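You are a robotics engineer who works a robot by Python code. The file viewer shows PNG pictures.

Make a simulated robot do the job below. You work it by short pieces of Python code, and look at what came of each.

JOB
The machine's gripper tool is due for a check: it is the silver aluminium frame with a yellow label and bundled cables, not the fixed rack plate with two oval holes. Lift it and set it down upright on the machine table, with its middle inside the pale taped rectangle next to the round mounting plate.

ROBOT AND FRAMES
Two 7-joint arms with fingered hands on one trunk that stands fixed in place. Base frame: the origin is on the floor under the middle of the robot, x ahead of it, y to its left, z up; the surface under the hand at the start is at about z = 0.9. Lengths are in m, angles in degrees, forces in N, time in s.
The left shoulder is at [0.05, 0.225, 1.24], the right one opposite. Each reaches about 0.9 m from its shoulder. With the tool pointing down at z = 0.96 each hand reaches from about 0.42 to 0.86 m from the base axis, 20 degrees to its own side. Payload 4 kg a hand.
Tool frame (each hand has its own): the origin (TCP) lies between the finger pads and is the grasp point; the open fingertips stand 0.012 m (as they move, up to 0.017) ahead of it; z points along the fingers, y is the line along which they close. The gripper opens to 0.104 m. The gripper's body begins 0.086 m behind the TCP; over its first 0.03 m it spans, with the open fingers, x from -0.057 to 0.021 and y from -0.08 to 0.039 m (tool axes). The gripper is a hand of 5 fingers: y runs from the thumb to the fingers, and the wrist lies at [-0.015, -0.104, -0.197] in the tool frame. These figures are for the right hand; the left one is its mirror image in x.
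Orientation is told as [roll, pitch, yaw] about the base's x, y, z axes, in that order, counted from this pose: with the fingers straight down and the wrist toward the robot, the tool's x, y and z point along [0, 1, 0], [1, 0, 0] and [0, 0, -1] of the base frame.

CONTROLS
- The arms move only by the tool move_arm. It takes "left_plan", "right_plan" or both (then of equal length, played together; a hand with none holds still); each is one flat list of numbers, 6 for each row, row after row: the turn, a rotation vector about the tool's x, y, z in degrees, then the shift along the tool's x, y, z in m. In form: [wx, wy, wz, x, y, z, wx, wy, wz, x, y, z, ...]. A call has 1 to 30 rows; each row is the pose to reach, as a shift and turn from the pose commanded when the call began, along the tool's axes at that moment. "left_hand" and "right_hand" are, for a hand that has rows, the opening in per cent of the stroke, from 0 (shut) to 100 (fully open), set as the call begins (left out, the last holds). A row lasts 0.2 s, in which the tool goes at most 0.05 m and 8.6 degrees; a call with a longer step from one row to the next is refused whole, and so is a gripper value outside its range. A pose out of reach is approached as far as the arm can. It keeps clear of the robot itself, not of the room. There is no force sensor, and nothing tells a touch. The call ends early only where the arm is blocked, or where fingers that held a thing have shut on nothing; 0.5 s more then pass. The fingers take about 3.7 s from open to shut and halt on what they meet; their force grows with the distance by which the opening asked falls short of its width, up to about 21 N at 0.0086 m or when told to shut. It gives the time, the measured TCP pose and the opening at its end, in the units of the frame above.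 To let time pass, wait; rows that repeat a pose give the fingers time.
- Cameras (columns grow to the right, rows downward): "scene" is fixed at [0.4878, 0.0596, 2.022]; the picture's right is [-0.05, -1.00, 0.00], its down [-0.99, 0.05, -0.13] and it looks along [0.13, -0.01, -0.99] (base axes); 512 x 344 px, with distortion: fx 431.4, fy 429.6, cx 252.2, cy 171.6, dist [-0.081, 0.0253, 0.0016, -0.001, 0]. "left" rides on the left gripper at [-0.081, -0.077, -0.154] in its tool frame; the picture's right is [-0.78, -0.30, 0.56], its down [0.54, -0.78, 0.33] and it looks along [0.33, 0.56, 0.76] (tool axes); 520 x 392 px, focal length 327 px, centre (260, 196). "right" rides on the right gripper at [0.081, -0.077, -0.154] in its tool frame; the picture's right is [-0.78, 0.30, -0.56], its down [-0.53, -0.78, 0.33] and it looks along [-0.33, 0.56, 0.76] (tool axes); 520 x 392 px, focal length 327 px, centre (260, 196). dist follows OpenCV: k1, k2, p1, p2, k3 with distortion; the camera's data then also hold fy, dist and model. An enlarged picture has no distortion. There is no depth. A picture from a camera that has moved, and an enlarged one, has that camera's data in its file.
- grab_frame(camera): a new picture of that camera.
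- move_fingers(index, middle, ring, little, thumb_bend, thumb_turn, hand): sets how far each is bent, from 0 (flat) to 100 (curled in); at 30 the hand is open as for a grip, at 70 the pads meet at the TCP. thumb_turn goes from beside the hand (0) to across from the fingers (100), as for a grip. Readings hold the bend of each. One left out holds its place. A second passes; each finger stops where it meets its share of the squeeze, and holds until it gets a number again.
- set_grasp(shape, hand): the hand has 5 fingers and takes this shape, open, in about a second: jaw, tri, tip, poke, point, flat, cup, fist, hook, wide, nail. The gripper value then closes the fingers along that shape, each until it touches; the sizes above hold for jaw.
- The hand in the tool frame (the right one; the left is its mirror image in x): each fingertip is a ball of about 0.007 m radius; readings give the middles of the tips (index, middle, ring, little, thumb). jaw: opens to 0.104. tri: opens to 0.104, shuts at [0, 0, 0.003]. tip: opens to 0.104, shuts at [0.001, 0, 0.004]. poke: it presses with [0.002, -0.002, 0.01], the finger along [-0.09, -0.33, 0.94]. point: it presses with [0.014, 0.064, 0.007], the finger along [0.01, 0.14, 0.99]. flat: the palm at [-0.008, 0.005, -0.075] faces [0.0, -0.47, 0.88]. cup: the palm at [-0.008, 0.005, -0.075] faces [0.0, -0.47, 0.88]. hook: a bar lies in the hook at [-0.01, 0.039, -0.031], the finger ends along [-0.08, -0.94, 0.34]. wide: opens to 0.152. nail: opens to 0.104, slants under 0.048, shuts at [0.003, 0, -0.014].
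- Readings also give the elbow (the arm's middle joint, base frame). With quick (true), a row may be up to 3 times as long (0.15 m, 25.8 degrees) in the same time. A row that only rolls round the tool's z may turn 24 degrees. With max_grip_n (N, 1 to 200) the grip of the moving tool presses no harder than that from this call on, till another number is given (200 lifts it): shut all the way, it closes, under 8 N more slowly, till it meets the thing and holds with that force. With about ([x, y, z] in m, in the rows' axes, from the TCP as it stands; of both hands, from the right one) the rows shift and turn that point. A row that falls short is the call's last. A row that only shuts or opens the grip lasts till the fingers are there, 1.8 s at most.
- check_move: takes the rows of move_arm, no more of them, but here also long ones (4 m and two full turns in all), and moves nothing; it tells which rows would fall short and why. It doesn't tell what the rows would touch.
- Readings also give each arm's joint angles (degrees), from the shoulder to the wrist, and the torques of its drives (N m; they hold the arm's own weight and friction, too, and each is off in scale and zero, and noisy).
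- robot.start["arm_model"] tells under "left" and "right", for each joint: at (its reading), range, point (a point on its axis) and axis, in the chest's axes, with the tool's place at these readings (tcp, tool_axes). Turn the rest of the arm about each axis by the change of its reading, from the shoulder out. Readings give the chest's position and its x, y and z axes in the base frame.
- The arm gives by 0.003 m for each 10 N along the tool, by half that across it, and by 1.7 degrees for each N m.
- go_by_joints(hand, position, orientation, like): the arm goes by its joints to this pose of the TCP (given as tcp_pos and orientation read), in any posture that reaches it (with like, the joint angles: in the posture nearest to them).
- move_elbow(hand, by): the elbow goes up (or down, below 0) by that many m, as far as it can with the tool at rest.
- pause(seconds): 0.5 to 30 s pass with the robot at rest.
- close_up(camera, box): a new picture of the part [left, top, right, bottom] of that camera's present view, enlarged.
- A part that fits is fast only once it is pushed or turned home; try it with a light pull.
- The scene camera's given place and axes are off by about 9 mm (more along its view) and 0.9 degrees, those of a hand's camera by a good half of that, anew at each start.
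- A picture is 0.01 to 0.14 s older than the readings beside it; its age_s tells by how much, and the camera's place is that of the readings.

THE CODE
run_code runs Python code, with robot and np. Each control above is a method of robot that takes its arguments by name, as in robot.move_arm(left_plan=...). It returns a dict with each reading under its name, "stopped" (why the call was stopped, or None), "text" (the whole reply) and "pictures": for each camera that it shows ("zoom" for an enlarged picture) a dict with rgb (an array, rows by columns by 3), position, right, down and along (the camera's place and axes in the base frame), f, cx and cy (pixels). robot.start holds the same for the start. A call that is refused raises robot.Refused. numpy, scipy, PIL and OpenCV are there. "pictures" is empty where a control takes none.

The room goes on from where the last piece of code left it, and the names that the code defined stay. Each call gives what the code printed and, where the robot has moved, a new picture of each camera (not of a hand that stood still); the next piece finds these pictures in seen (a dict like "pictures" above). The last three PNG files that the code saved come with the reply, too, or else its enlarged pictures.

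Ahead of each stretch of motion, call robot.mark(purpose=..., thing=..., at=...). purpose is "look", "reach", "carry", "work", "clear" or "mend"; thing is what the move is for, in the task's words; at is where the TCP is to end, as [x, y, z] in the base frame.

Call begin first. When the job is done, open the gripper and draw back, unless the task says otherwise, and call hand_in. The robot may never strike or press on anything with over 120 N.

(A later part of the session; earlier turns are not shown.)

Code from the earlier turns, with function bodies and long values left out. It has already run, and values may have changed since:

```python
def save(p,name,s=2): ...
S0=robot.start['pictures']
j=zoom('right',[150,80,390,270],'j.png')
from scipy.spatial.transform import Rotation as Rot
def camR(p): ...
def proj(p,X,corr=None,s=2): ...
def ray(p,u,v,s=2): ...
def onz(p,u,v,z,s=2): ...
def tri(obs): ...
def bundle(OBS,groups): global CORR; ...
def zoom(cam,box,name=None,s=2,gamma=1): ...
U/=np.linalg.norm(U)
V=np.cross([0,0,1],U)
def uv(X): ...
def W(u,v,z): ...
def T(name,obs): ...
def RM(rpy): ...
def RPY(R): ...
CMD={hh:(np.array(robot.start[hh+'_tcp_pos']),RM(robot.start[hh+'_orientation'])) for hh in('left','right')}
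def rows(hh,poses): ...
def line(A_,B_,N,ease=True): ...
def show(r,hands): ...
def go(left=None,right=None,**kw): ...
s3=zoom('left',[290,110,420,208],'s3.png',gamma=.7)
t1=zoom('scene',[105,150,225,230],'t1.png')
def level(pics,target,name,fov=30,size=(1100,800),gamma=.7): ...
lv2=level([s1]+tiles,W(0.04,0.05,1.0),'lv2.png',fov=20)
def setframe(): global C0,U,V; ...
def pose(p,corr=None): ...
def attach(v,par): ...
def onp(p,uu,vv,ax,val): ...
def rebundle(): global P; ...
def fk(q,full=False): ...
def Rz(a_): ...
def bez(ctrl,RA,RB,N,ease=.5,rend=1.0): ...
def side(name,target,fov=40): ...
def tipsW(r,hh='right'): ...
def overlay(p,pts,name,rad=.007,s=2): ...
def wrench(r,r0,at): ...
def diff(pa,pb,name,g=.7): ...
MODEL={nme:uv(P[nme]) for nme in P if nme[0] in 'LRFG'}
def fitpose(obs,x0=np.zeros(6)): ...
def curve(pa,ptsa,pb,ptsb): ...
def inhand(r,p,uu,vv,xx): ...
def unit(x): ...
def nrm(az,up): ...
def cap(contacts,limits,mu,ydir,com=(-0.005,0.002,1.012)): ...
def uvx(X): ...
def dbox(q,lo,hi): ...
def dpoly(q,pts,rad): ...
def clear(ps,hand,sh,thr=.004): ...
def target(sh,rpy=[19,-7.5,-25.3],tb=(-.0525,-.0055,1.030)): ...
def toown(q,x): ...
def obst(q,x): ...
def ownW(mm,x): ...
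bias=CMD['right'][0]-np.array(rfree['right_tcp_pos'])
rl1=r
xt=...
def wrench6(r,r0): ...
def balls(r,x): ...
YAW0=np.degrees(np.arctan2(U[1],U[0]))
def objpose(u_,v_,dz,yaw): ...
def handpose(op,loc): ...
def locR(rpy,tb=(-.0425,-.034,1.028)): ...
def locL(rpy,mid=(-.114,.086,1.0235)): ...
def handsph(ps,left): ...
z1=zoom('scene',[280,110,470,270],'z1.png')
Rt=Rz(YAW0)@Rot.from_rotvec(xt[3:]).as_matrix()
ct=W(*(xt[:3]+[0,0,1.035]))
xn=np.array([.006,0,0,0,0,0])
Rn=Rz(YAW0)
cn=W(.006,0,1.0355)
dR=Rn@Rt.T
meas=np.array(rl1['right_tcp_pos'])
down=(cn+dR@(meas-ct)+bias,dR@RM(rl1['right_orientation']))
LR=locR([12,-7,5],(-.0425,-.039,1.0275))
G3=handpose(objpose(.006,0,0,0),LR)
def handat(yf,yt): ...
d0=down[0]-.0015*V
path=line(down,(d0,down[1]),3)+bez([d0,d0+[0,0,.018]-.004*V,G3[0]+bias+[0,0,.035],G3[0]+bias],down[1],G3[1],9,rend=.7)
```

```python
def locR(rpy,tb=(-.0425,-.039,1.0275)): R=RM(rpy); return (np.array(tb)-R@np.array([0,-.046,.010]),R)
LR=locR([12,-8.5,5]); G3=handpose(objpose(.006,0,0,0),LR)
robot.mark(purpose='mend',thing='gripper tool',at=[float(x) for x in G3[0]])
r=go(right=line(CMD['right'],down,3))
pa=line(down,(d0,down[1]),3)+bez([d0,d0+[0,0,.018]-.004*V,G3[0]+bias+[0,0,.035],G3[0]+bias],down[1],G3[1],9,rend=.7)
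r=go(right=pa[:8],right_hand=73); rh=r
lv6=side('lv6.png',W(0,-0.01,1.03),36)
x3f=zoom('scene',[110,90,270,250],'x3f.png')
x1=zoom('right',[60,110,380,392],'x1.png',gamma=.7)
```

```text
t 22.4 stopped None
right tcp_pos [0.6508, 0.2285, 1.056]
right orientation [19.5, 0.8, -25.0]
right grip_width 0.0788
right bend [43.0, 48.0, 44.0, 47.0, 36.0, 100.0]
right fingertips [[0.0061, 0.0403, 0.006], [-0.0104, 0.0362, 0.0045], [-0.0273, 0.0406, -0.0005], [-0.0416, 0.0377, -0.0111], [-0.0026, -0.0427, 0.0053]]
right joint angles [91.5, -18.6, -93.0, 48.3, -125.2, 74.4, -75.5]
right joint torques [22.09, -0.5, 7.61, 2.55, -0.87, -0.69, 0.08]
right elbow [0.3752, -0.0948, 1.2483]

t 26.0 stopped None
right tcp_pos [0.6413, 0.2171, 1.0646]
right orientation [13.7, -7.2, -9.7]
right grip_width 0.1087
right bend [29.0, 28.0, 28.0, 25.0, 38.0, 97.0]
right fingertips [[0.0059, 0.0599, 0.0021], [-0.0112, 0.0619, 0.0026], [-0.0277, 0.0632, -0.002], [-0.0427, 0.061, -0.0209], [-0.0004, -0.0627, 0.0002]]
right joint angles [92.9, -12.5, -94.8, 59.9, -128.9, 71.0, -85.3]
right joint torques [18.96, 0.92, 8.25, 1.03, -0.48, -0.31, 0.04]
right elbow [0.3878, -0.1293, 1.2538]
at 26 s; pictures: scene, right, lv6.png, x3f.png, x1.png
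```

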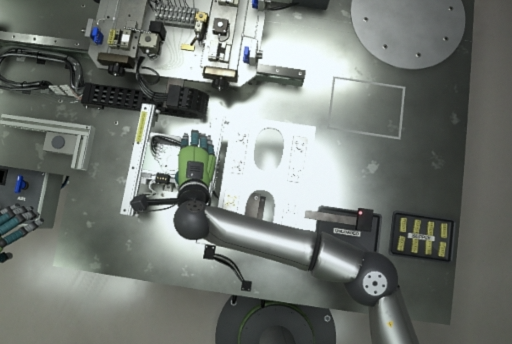

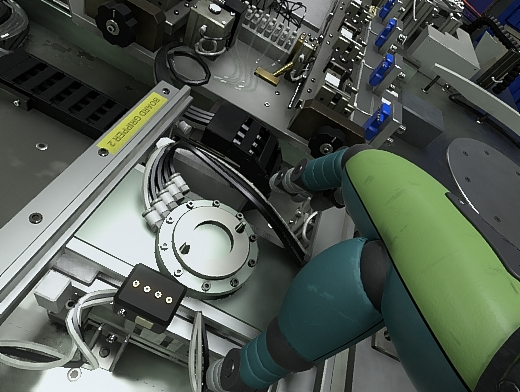

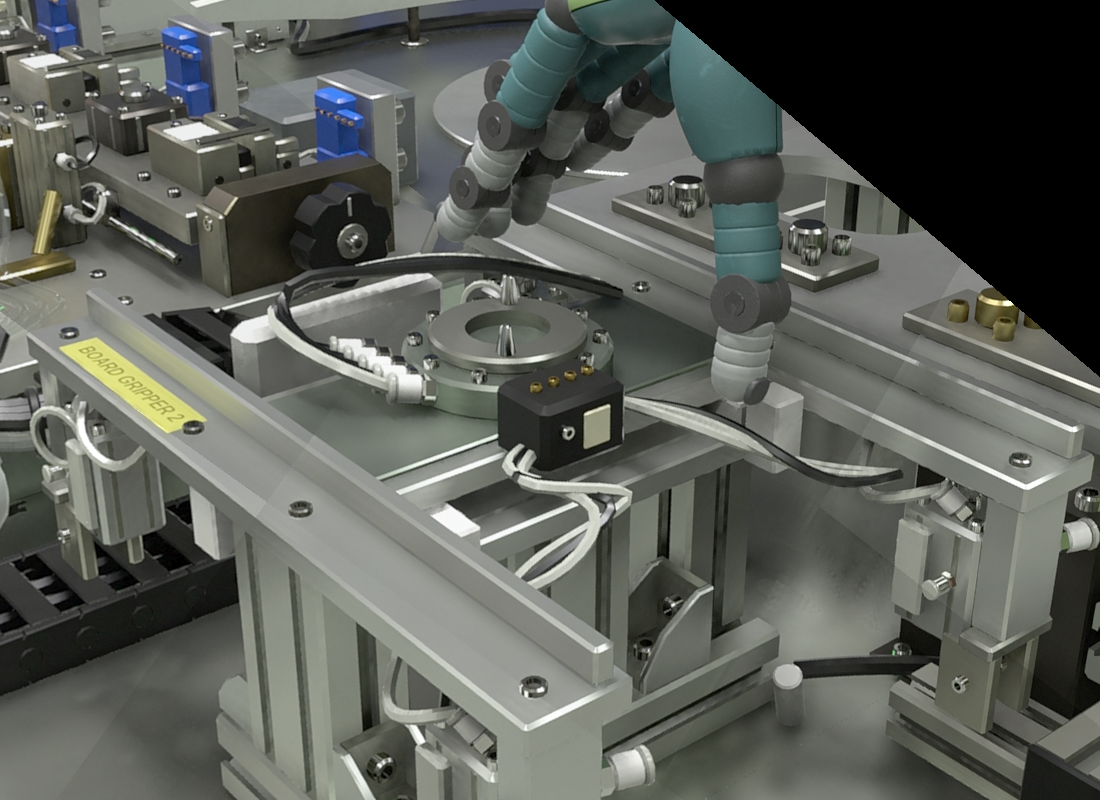

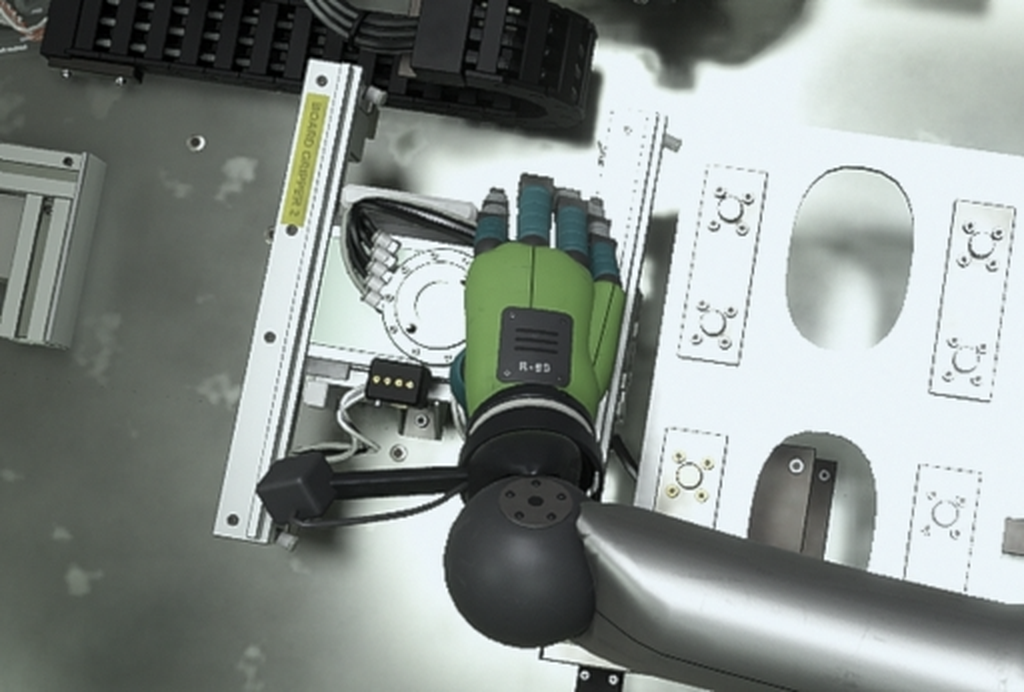

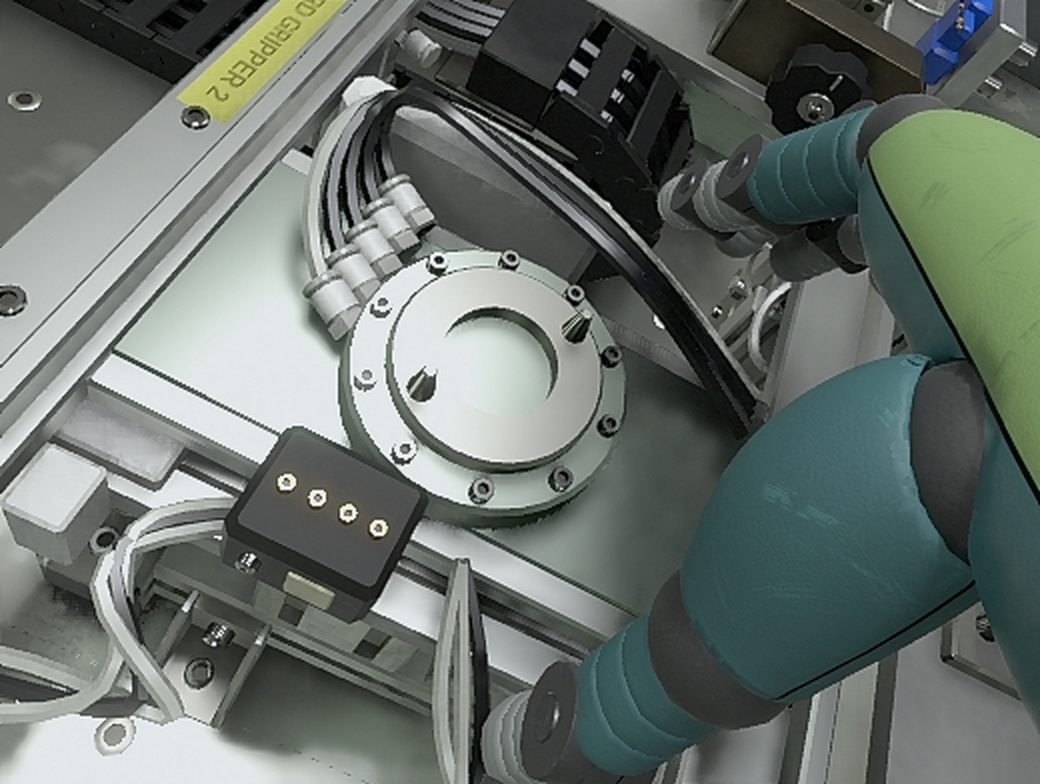

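```python
obsR=[('L2',x1,195,116),('L3',x1,9,298),('G1',x1,286,482),('G4',x1,378,527),('F1',x1,575,293),('F2',x1,611,355),('F3',x1,609,423),('F4',x1,561,478),('F5',x1,482,489),('F6',x1,404,450),('F7',x1,366,376),('F8',x1,511,258),('F9',x1,438,261)]
xr,_=fitpose(obsR)
obsO=[('L1',x3f,322,80),('L2',x3f,291,230),('L3',x3f,269,337),('L4',x3f,232,519),('R1',x3f,627,130),('L1',lv6,69,332),('L2',lv6,193,427),('L3',lv6,300,508),('L4',lv6,534,686),('R2',lv6,641,285),('R4',lv6,1020,458)]
xl,_=fitpose(obsO)
xo,_=fitpose(obsR+obsO)
def op_of(x,dz=0): return objpose(x[0],x[1],dz,np.degrees(x[5]))
xg=xo.copy(); xg[:2]=(xr[:2]+xl[:2])/2
G3=handpose(op_of(xg),LR)
print(uv(G3[0]),RPY(G3[1]),clear(G3,handat(.044,.046),xg))
cur=(np.array(rh['right_tcp_pos']),RM(rh['right_orientation'])); print('bias',CMD['right'][0]-cur[0],bias,RPY(CMD['right'][1]))
for ps in line(cur,G3,4): print(clear(ps,handat(.061,.0627),xg),clear(ps,handat(.057,.058),xg), (dbox(uvx(ps[0]+ps[1]@[0,-.055,.009])[None],[-.052,-.068,1.0],[-.037,-.055,1.031])-.0075).round(4))
```

```text
shift [ 0.0102 -0.0001  0.0005] rot [ 0.29 -0.35 -0.89] res 1.4
shift [ 0.0092 -0.0016  0.0011] rot [-0.19  0.05 -0.99] res 3.5
shift [ 0.0095 -0.0005  0.0015] rot [-0.25  0.11 -0.99] res 5.4
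[ 0.0106 -0.0381  1.044 ] [12.         -8.5        -7.48785019] ['i-plate 3.0', 'i-fcab -5.8', 'm-plate 1.8', 'm-fcab 2.3', 't-stand 2.0', 't-plate -1.3']
bias [ 0.00252314 -0.00268792 -0.00056807] [ 1.04077918e-03 -5.56676090e-04  6.74570455e-05] [ 13.59420844  -7.00930211 -10.07061305]
['t-ncab -1.3'] ['i-fcab 2.7', 't-ncab 0.4'] [0.0175]
['t-ncab 0.5'] ['i-fcab 3.0', 't-ncab 2.2'] [0.0126]
[] ['i-fcab 3.3'] [0.009]
[] ['i-fcab 3.6'] [0.0075]
at 26 s; pictures: none, as the robot has not moved
```

```python
def rel(hh,r,goal):
    # command that moves the measured pose to goal
    p,R=np.array(r[hh+'_tcp_pos']),RM(r[hh+'_orientation']); return (CMD[hh][0]+goal[0]-p,goal[1])
G3c=rel('right',rh,handpose(op_of(xr),LR)); print(uv(G3c[0]),uv(CMD['right'][0]))
G3c=((G3c[0]*2+G3[0]+bias)/3,G3c[1])
c0=CMD['right'][0]
robot.mark(purpose='reach',thing='gripper tool',at=[float(x) for x in G3[0]])
r=go(right=bez([c0,G3c[0]+[0,0,.016],G3c[0]],CMD['right'][1],G3c[1],4,rend=.5)); rfree=r
r=go(right=[G3c],right_hand=0); rg4=r
print(balls(r,np.r_[xg[:2],0,0,0,xg[5]]),G3c[0])
lv6=side('lv6.png',W(0,-0.01,1.03),36)
lv7=side('lv7.png',W(0,-0.03,1.04),16)
x1=zoom('right',[60,110,380,392],'x1.png',gamma=.7)
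```

```text
[ 0.0142 -0.0395  1.0434] [ 0.0097 -0.0351  1.064 ]
t 27.1 stopped None
right tcp_pos [0.6447, 0.2117, 1.044]
right orientation [12.0, -8.4, -7.1]
right grip_width 0.1089
right bend [29.0, 28.0, 28.0, 25.0, 38.0, 97.0]
right fingertips [[0.0059, 0.0599, 0.0021], [-0.0112, 0.0619, 0.0026], [-0.0277, 0.0632, -0.002], [-0.0427, 0.061, -0.0209], [-0.0004, -0.0627, 0.0002]]
right joint angles [89.3, -11.5, -93.5, 61.1, -134.2, 70.8, -87.6]
right joint torques [19.61, -0.01, 7.88, 1.92, -0.64, -0.43, 0.04]
right elbow [0.3903, -0.1359, 1.236]

t 29.6 stopped None
right tcp_pos [0.6427, 0.2126, 1.0449]
right orientation [12.2, -8.7, -7.3]
right grip_width 0.0742
right bend [36.0, 46.0, 46.0, 44.0, 44.0, 99.0]
right fingertips [[0.0045, 0.0496, 0.0054], [-0.0112, 0.0376, 0.0041], [-0.0265, 0.0391, -0.0003], [-0.0433, 0.0437, -0.0117], [0.0004, -0.0428, 0.0031]]
right joint angles [89.4, -11.5, -93.5, 61.3, -134.3, 71.0, -87.3]
right joint torques [18.58, 0.78, 7.51, 1.57, -0.73, -0.5, 0.03]
right elbow [0.3903, -0.1359, 1.236]

[[ 0.0496 -0.0248  1.0423]
 [ 0.0395 -0.0414  1.0385]
 [ 0.0422 -0.0571  1.0398]
 [ 0.0473 -0.0756  1.048 ]
 [-0.0412 -0.0376  1.0297]] [0.64665454 0.2096594  1.04361704]
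at 30 s; pictures: scene, right, lv6.png, lv7.png, x1.png
```

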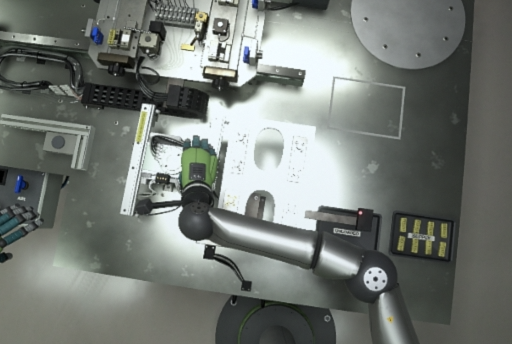

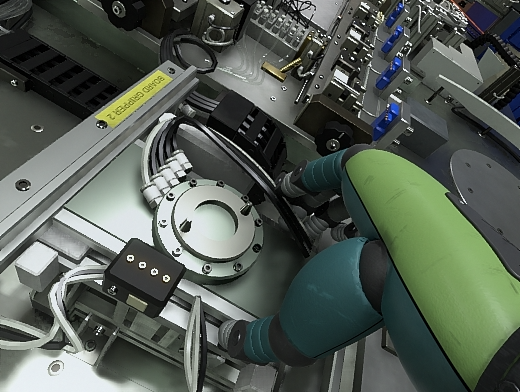

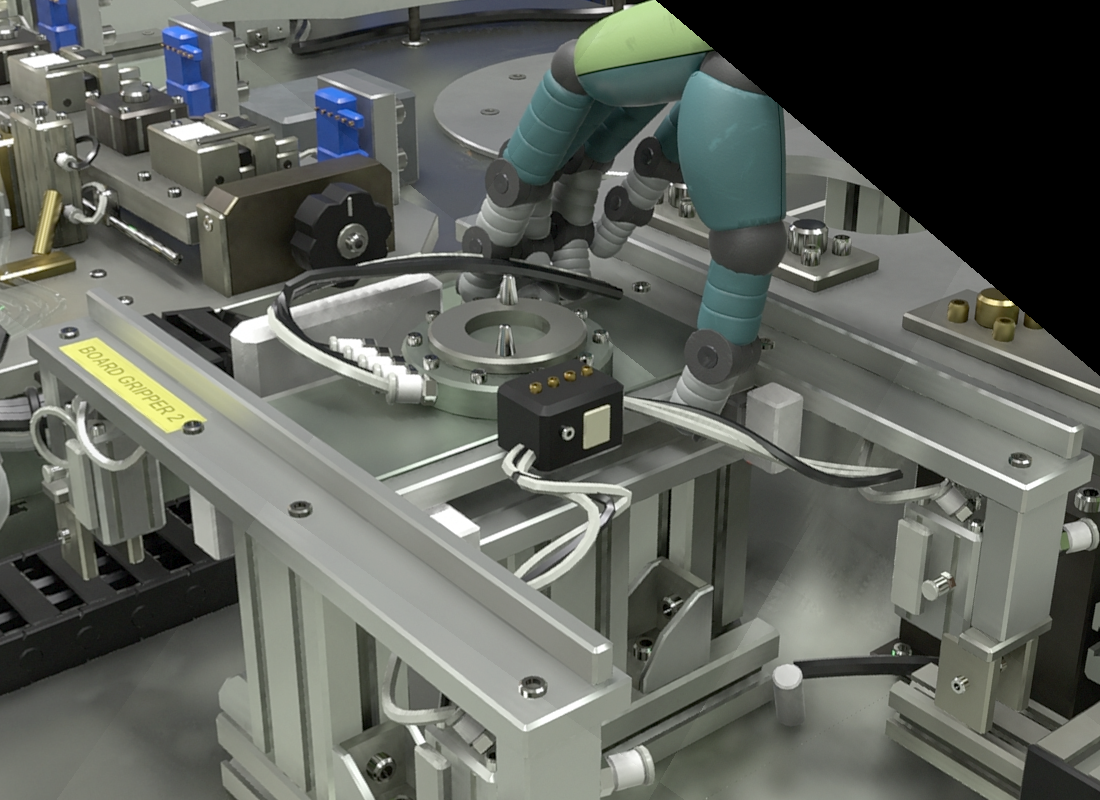

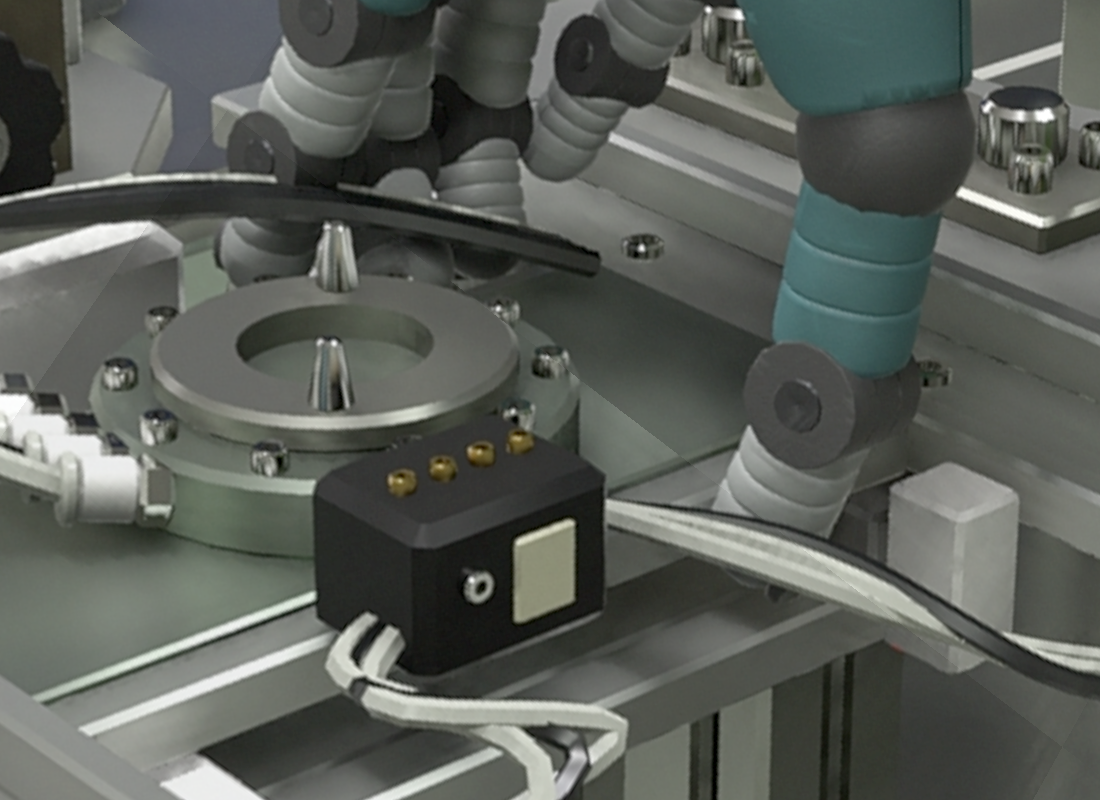

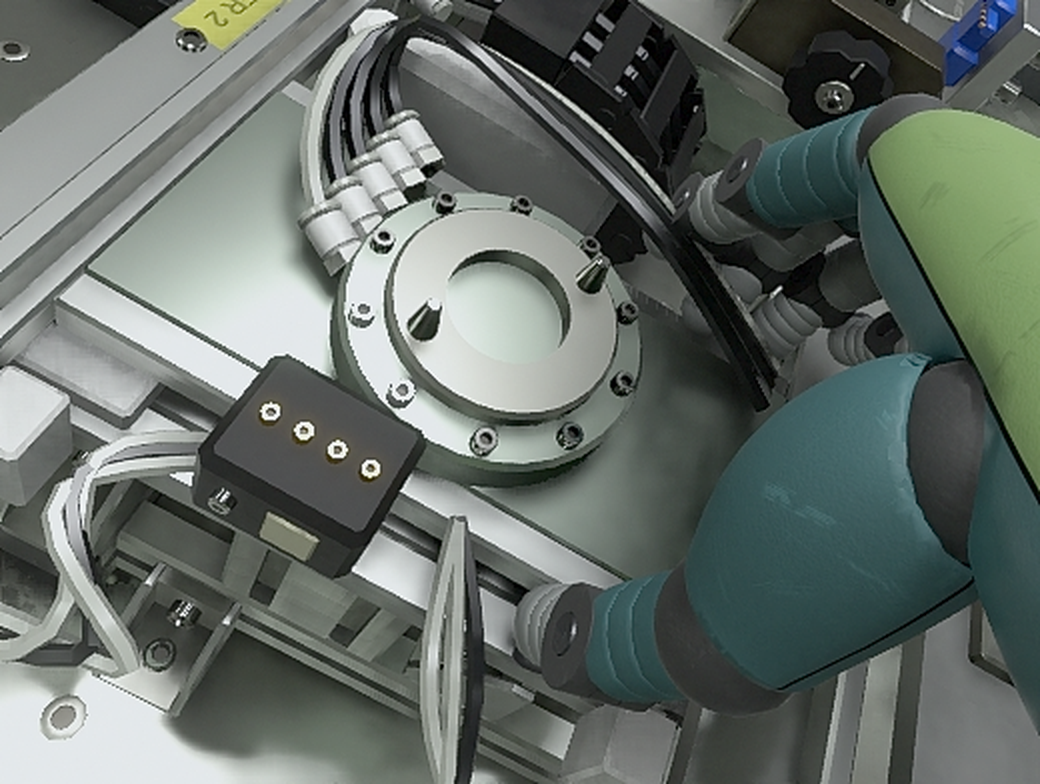

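```python
x1_0=x1
LL=locL([10,-8,-87],(-.118,.086,1.0235)); GL=handpose(op_of(xg),LL)
biasL=CMD['left'][0]-np.array(rg4['left_tcp_pos']); print(biasL,GL[0],RPY(GL[1]))
robot.mark(purpose='reach',thing='gripper tool',at=[float(x) for x in GL[0]])
r=robot.set_grasp(shape='tri',hand='left'); show(r,['left'])
hovL=(GL[0]+[0,0,.04],GL[1])
pl_=bez([CMD['left'][0],hovL[0]+[0,0.02,.06],hovL[0]],CMD['left'][1],GL[1],9)
chk=robot.check_move(left_plan=rows('left',pl_+[GL]))['text']; print(chk)
if chk.startswith('every'):
    r=go(left=pl_,left_hand=52); rlh=r
    k1=zoom('left',[160,110,520,392],'k1.png',gamma=.7)
    k2=zoom('scene',[90,150,210,230],'k2.png')
    k3=zoom('right',[0,200,255,392],'k3.png',gamma=.7)
```

```text
[ 0.0004  0.0003 -0.003 ] [0.55274045 0.3588593  1.03227701] [ 10.          -8.         -99.48785019]
t 30.5 stopped None
left tcp_pos [0.4896, 0.5496, 1.143]
left orientation [-0.1, -20.0, -49.6]
left grip_width 0.1021
left bend [31.0, 30.0, 93.0, 93.0, 30.0, 97.0]
left fingertips [[-0.0074, 0.0583, 0.0028], [0.0085, 0.0595, 0.0039], [0.0253, -0.0076, -0.0528], [0.0365, -0.0088, -0.0566], [-0.0002, -0.0593, 0.0021]]
left joint angles [52.1, 85.7, -39.0, 70.7, 135.1, -77.4, -67.0]
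left joint torques [10.5, 6.63, 10.58, 2.54, 0.67, 0.45, 0.18]
left elbow [0.0887, 0.5718, 1.2294]
every row is in reach
left fingertips at the last pose, as now bent (base frame): [[0.536, 0.303, 1.037], [0.553, 0.299, 1.039], [0.571, 0.371, 1.088], [0.581, 0.372, 1.093], [0.563, 0.416, 1.023]]
t 32.8 stopped None
left tcp_pos [0.5526, 0.3584, 1.0748]
left orientation [9.9, -7.8, -99.4]
left grip_width 0.0536
left bend [49.0, 49.0, 95.0, 96.0, 49.0, 100.0]
left fingertips [[-0.0098, 0.034, 0.004], [0.0082, 0.0335, 0.0042], [0.0251, -0.0071, -0.0551], [0.0377, -0.0083, -0.0604], [-0.0003, -0.0351, 0.0029]]
left joint angles [66.2, 58.0, -48.5, 72.7, 116.5, -94.6, -86.2]
left joint torques [17.3, 1.94, 9.66, 3.36, 0.7, 0.36, 0.2]
left elbow [0.2345, 0.5148, 1.1727]
at 33 s; pictures: scene, left, k1.png, k2.png, k3.png
```

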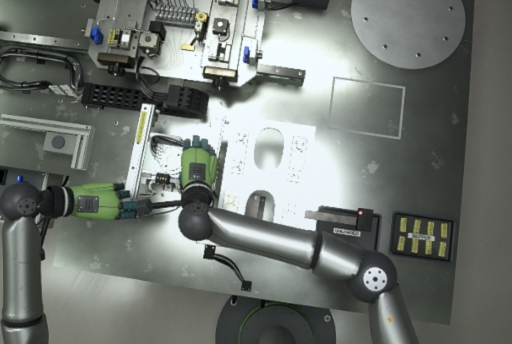

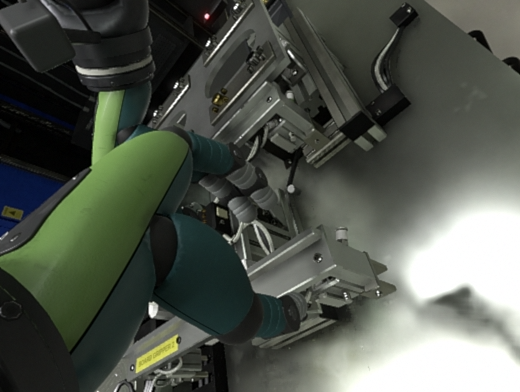

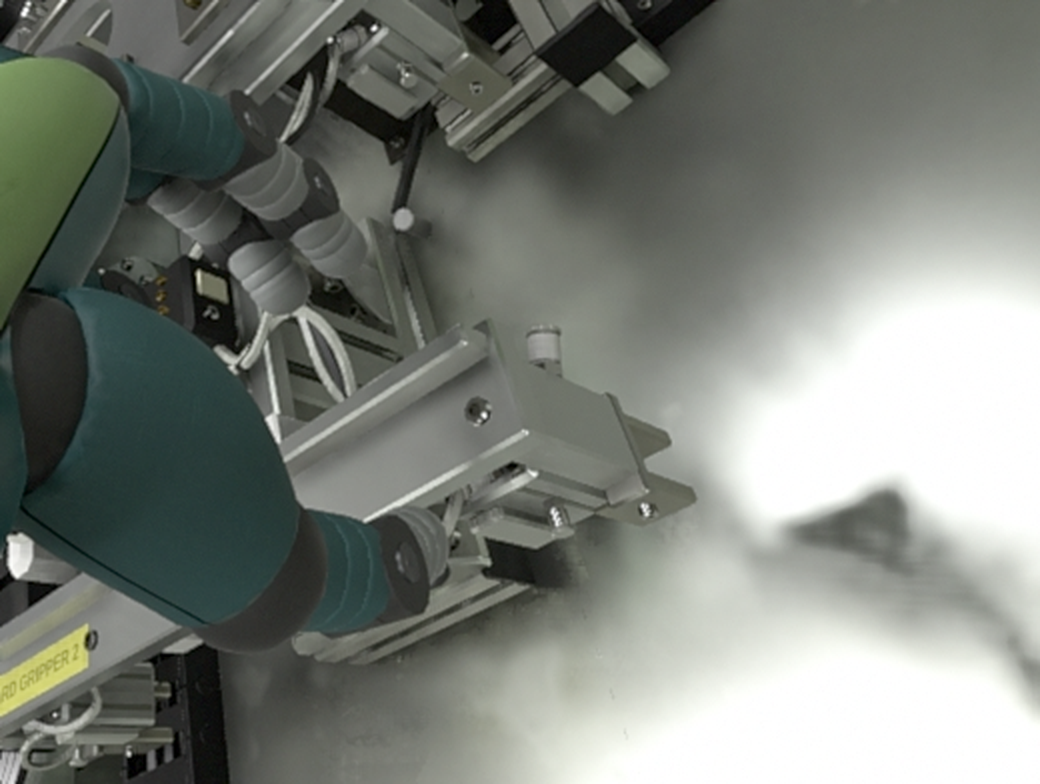

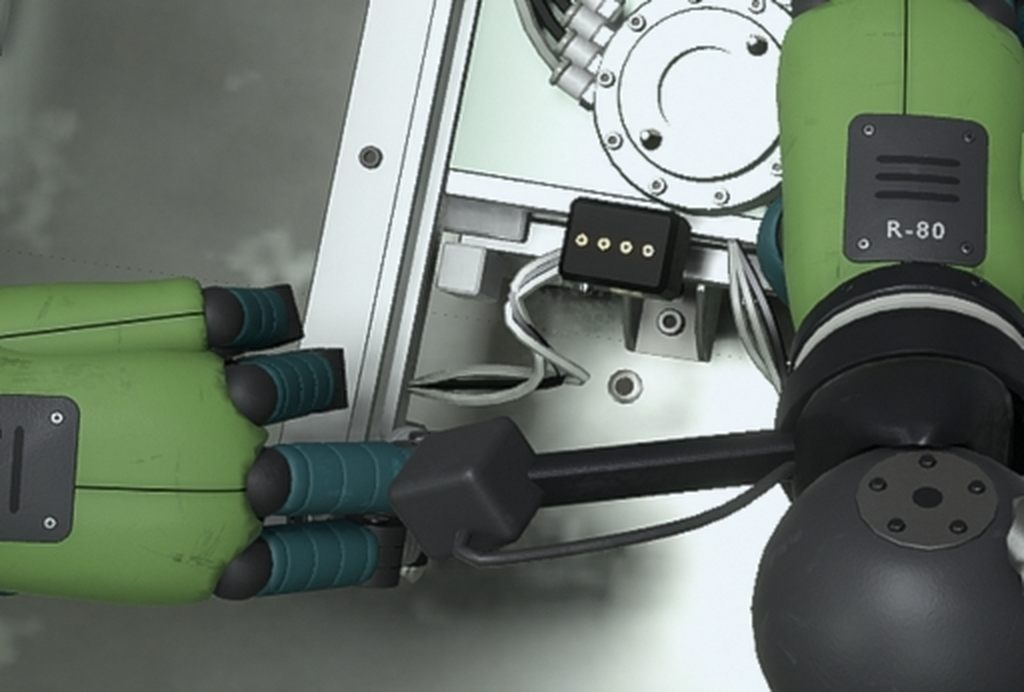

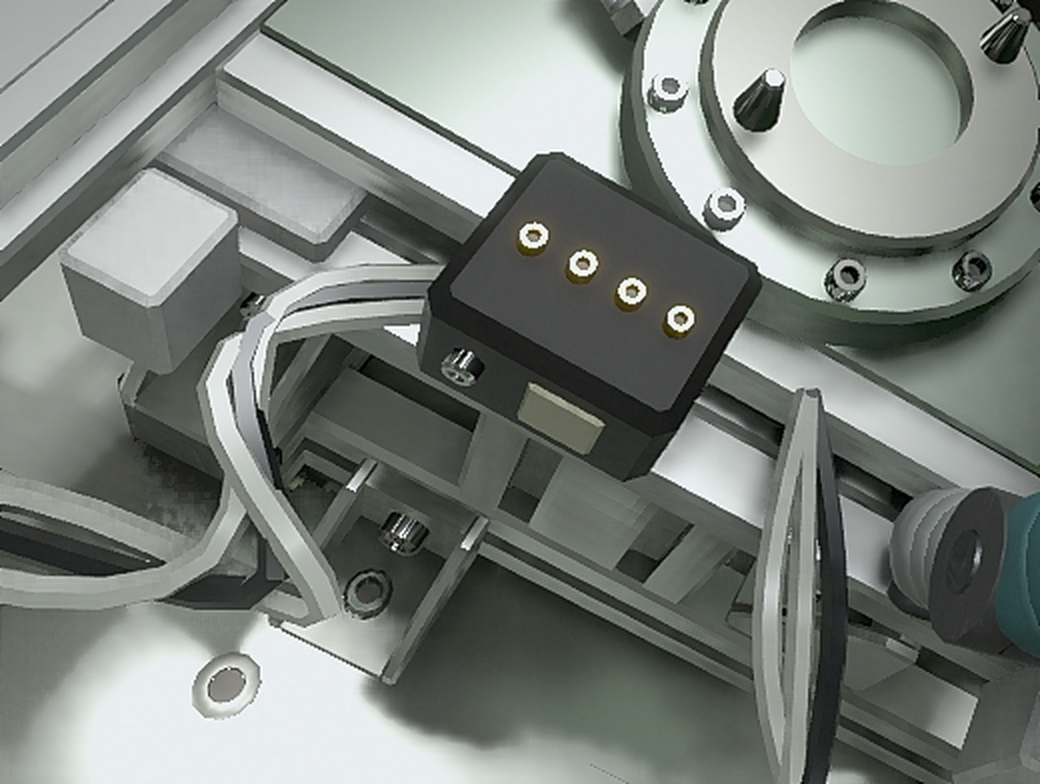

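```python
xw=np.r_[xg[:2],0,0,0,xg[5]]
for nme,xy in (('L4',(478,410)),('L2',(91,638))):
    X=ownW(MODEL[nme],xg); print(nme,proj(k1,X),xy,toown(onp(k1,*xy,'z',1.0357),xg).round(4),MODEL[nme])
print('L3',toown(onp(k2,370,157,'z',1.0357),xg).round(4),MODEL['L3'])
def ballsL(ps,r): return toown(uvx(ps[0]+(np.array(r['left_fingertips'])+[0,0,.006])@ps[1].T),xg).round(4)
print(ballsL(GL,rlh))
# jaw corner: first side view (frame at its first place) and this view
def triown(obs):
    A=np.zeros((3,3));B=np.zeros(3)
    for p,uu,vv,x in obs:
        o,dd=ray(p,uu,vv); o2=toown(uvx(o),x); d2=toown(uvx(o+dd),x)-o2; M=np.eye(3)-np.outer(d2,d2);A+=M;B+=M@o2
    return np.linalg.solve(A,B).round(4)
Z6=np.zeros(6)
print('jaw outer',triown([(s3,950,668,Z6),(k1,696,501,xg)]),'jaw inner',triown([(s3,995,577,Z6),(k1,671,444,xg)]))
print('rail corner',triown([(s3,710,294,Z6),(k1,525,433,xg)]),'L4',triown([(s3,682,227,Z6),(k1,478,410,xg)]))
print('screw',triown([(s3,683,518,Z6),(k1,560,527,xg)]),'knob',triown([(s3,918,222,Z6),(k1,544,329,xg)]),'sensor',triown([(s3,610,428,Z6),(k1,497,515,xg)]))
for xy in [(440,325),(470,390),(510,400),(580,345),(700,390),(560,385),(672,332)]: print(xy,onp(s3,*xy,'v',.098))
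for xy in [(132,577),(157,572),(100,530),(215,555),(240,550)]: print('far jaw',onp(lv2,*xy,'z',.95))
```

```text
L4 [482.91789983 401.93369872] (478, 410) [-0.1281  0.0924  1.0357] [-0.13    0.0913  1.0357]
L2 [ 93.22995917 634.04041895] (91, 638) [0.032  0.0919 1.0357] [0.0302 0.0912 1.036 ]
L3 [-0.0304  0.0911  1.0357] [-0.0298  0.0911  1.0358]
[[-0.1257  0.0515  1.0256]
 [-0.108   0.0533  1.0284]
 [-0.1042  0.1023  1.0835]
 [-0.0929  0.1052  1.0907]
 [-0.1201  0.1207  1.0187]]
jaw outer [-0.1337  0.0999  0.9473] jaw inner [-0.1339  0.0834  0.9485]
rail corner [-0.1359  0.0999  1.0314] L4 [-0.1275  0.0905  1.0339]
screw [-0.1135  0.1065  0.9895] knob [-0.136   0.0635  1.0045] sensor [-0.1054  0.1019  1.0035]
(440, 325) [-0.0826  0.098   1.0213]
(470, 390) [-0.0785  0.098   1.0057]
(510, 400) [-0.0853  0.098   1.0039]
(580, 345) [-0.1069  0.098   1.0182]
(700, 390) [-0.1227  0.098   1.0095]
(560, 385) [-0.0976  0.098   1.0085]
(672, 332) [-0.1247  0.098   1.022 ]
far jaw [0.107  0.1008 0.95  ]
far jaw [0.1063 0.096  0.95  ]
far jaw [0.1258 0.0991 0.95  ]
far jaw [0.1063 0.0841 0.95  ]
far jaw [0.1055 0.0793 0.95  ]
at 33 s; pictures: none, as the robot has not moved
```

```python
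GLc=(GL[0]+[0,0,-.0042]+.001*U+.0005*V,GL[1])
robot.mark(purpose='reach',thing='gripper tool',at=[float(x) for x in GL[0]])
r=go(left=line(CMD['left'],GLc,4)); lfree=r
r=go(left=[GLc],left_hand=0); rg5=r; show(r,['right'])
print(ballsL((np.array(r['left_tcp_pos']),RM(r['left_orientation'])),r))
k1=zoom('left',[160,110,520,392],'k1.png',gamma=.7)
k2=zoom('scene',[90,90,270,250],'k2.png')
x1=zoom('right',[60,110,380,392]); diff(x1_0,x1,'d1.png')
```

```text
t 34.0 stopped None
left tcp_pos [0.5536, 0.3594, 1.0281]
left orientation [9.9, -7.8, -99.5]
left grip_width 0.0536
left bend [49.0, 49.0, 95.0, 96.0, 49.0, 100.0]
left fingertips [[-0.0098, 0.034, 0.004], [0.0082, 0.0335, 0.0042], [0.0251, -0.0071, -0.0551], [0.0377, -0.0083, -0.0604], [-0.0003, -0.0351, 0.0029]]
left joint angles [61.1, 57.7, -48.5, 72.3, 115.5, -91.2, -90.1]
left joint torques [17.03, 2.87, 9.9, 3.59, 0.64, 0.3, 0.17]
left elbow [0.2336, 0.5111, 1.1546]

t 37.1 stopped None
left tcp_pos [0.5536, 0.3597, 1.0279]
left orientation [9.8, -7.6, -99.4]
left grip_width 0.0235
left bend [60.0, 59.0, 100.0, 100.0, 64.0, 100.0]
left fingertips [[-0.0088, 0.0204, 0.0038], [0.0083, 0.0217, 0.0016], [0.0253, -0.0057, -0.064], [0.0374, -0.0068, -0.0703], [0.0002, -0.0123, 0.0008]]
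left joint angles [61.3, 57.7, -48.6, 72.3, 115.2, -91.3, -89.9]
left joint torques [20.07, 2.5, 12.35, 3.65, 1.25, 0.88, 0.13]
left elbow [0.2339, 0.5143, 1.1533]

t 37.1 stopped None
right tcp_pos [0.6429, 0.2126, 1.045]
right orientation [12.0, -8.8, -7.3]
right grip_width 0.0727
right bend [35.0, 46.0, 46.0, 44.0, 45.0, 99.0]
right fingertips [[0.0048, 0.0523, 0.0052], [-0.0114, 0.0384, 0.0038], [-0.0265, 0.0391, -0.0003], [-0.043, 0.0427, -0.012], [-0.0002, -0.0419, 0.0033]]
right joint angles [89.4, -11.5, -93.5, 61.2, -134.2, 70.9, -87.5]
right joint torques [18.53, 1.44, 7.5, 1.59, -0.46, -0.38, 0.03]
right elbow [0.3888, -0.1347, 1.2353]
[[-0.1248  0.0661  1.0195]
 [-0.1083  0.0664  1.0247]
 [-0.1047  0.1027  1.0881]
 [-0.094   0.1055  1.0961]
 [-0.1182  0.0995  1.0197]]
at 37 s; pictures: scene, left, k1.png, k2.png, d1.png
```

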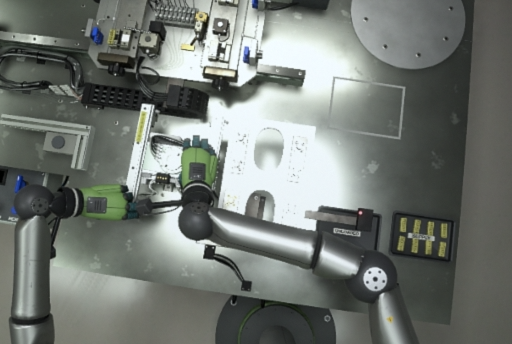

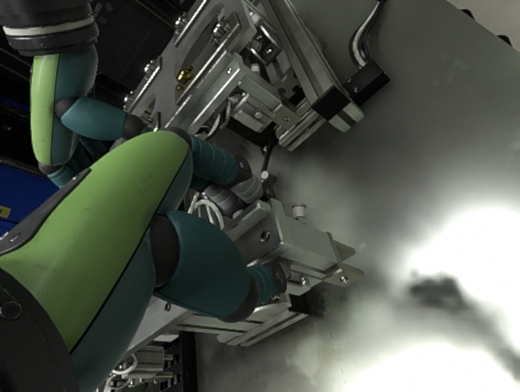

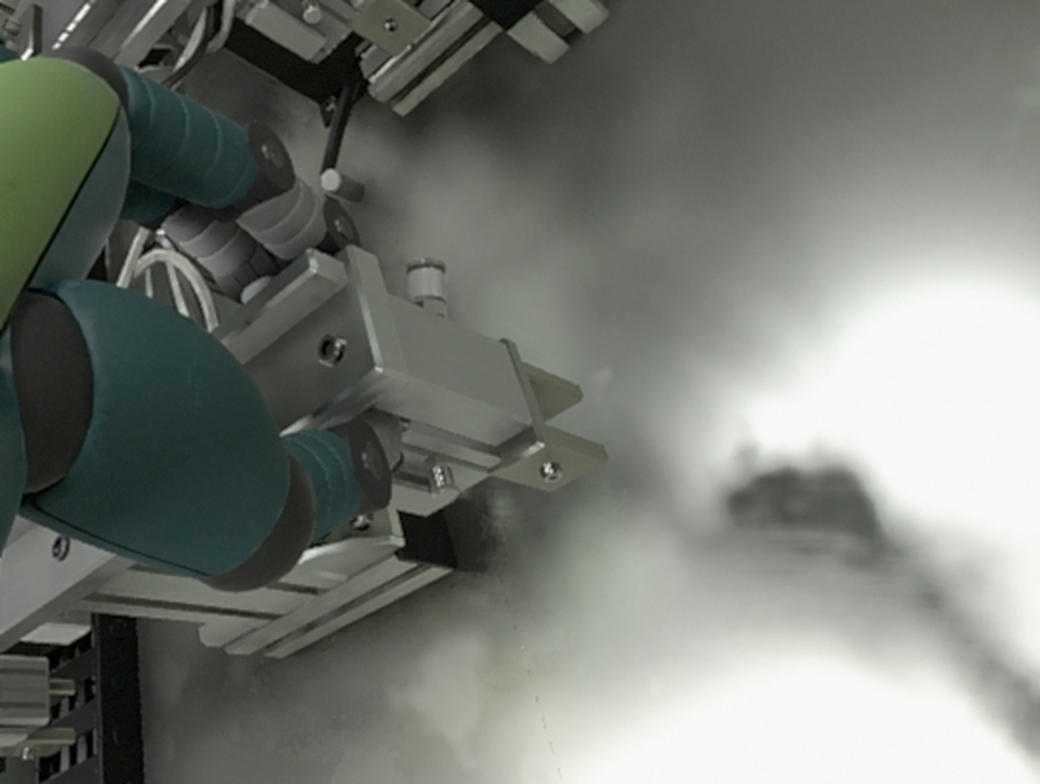

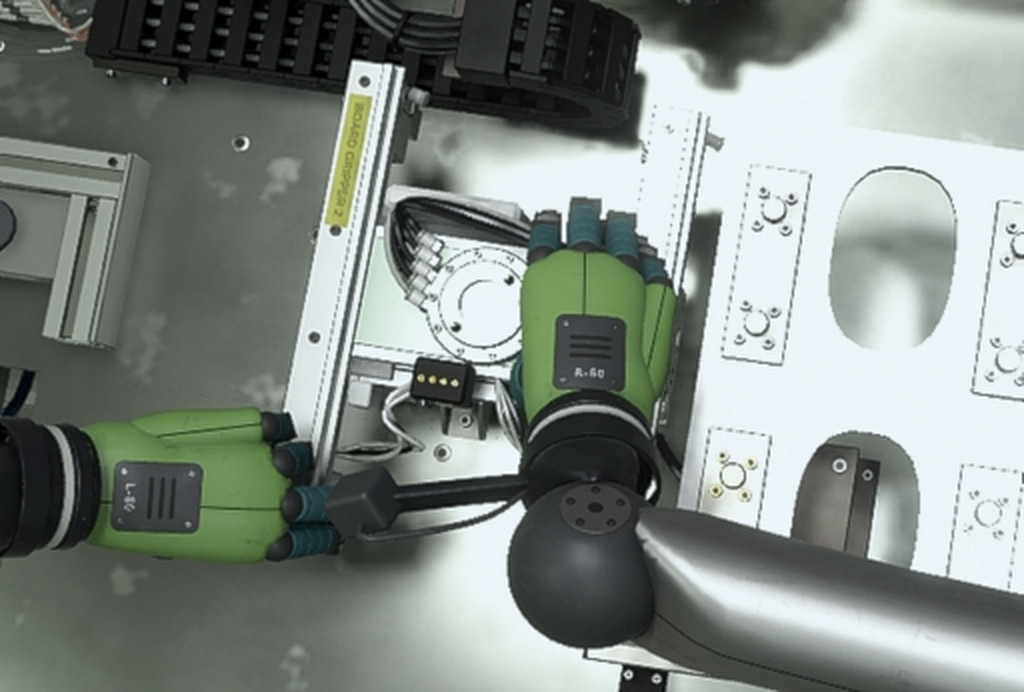

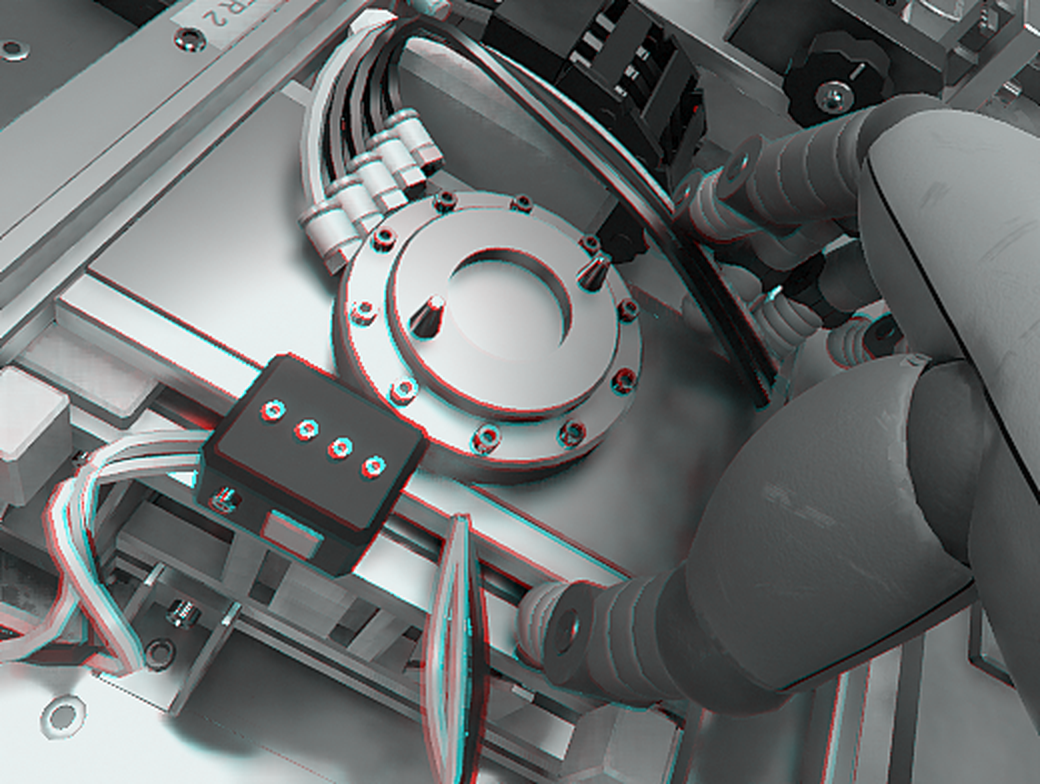

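```python
x1_0=x1;k1_0=k1
op0=op_of(xg)
LOC={hh:(op0[1].T@(CMD[hh][0]-op0[0]),op0[1].T@CMD[hh][1]) for hh in('left','right')}
def both(ops): return dict(left=[handpose(op,LOC['left']) for op in ops],right=[handpose(op,LOC['right']) for op in ops])
def chk2(ops):
    bb=both(ops); tx=robot.check_move(left_plan=rows('left',bb['left']),right_plan=rows('right',bb['right']))['text']; return ' | '.join(x for x in tx.split('\n') if 'fingertips' not in x)
y0=np.degrees(xg[5])
op1=objpose(xg[0]-.002,xg[1]+.001,.026,y0)
ck=chk2([op1,objpose(0,0,.14,y0),objpose(.08,-.25,.14,5),objpose(.222,-.465,.14,10),objpose(.222,-.465,-.055,10)]); print(ck)
if ck.startswith('every'):
    robot.mark(purpose='carry',thing='gripper tool',at=[float(x) for x in handpose(objpose(.222,-.465,-.053,10),LOC['right'])[0]])
    r=go(**both(line(op0,op1,5))); rl2=r
    x1=zoom('right',[60,110,380,392]); diff(x1_0,x1,'d1.png')
    k1=zoom('left',[160,110,520,392]); diff(k1_0,k1,'d2.png')
    k4=zoom('left',[0,0,360,270],'k4.png',gamma=.6)
```

```text
every row is in reach
t 39.2 stopped None
left tcp_pos [0.5523, 0.3612, 1.0532]
left orientation [9.7, -8.0, -99.4]
left grip_width 0.0241
left bend [61.0, 59.0, 100.0, 100.0, 64.0, 100.0]
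left fingertips [[-0.0091, 0.0194, 0.0039], [0.0094, 0.0215, 0.0027], [0.025, -0.0036, -0.0659], [0.0368, -0.0054, -0.0706], [0.0002, -0.0123, 0.0008]]
left joint angles [63.3, 57.9, -47.4, 72.6, 115.9, -93.6, -87.7]
left joint torques [19.34, 3.3, 12.31, 3.98, 1.61, 0.35, 0.21]
left elbow [0.2355, 0.5118, 1.1607]
right tcp_pos [0.6437, 0.2127, 1.0702]
right orientation [11.9, -8.2, -7.0]
right grip_width 0.074
right bend [35.0, 45.0, 46.0, 44.0, 44.0, 99.0]
right fingertips [[0.0048, 0.0523, 0.0052], [-0.0115, 0.0391, 0.005], [-0.0265, 0.0391, -0.0003], [-0.043, 0.0427, -0.012], [-0.0002, -0.0419, 0.0033]]
right joint angles [91.7, -11.5, -91.9, 61.2, -131.8, 72.4, -89.4]
right joint torques [23.11, 2.11, 9.77, 1.43, -2.05, -0.61, 0.0]
right elbow [0.3924, -0.1353, 1.2525]
at 39 s; pictures: scene, right, left, d1.png, d2.png, k4.png
```

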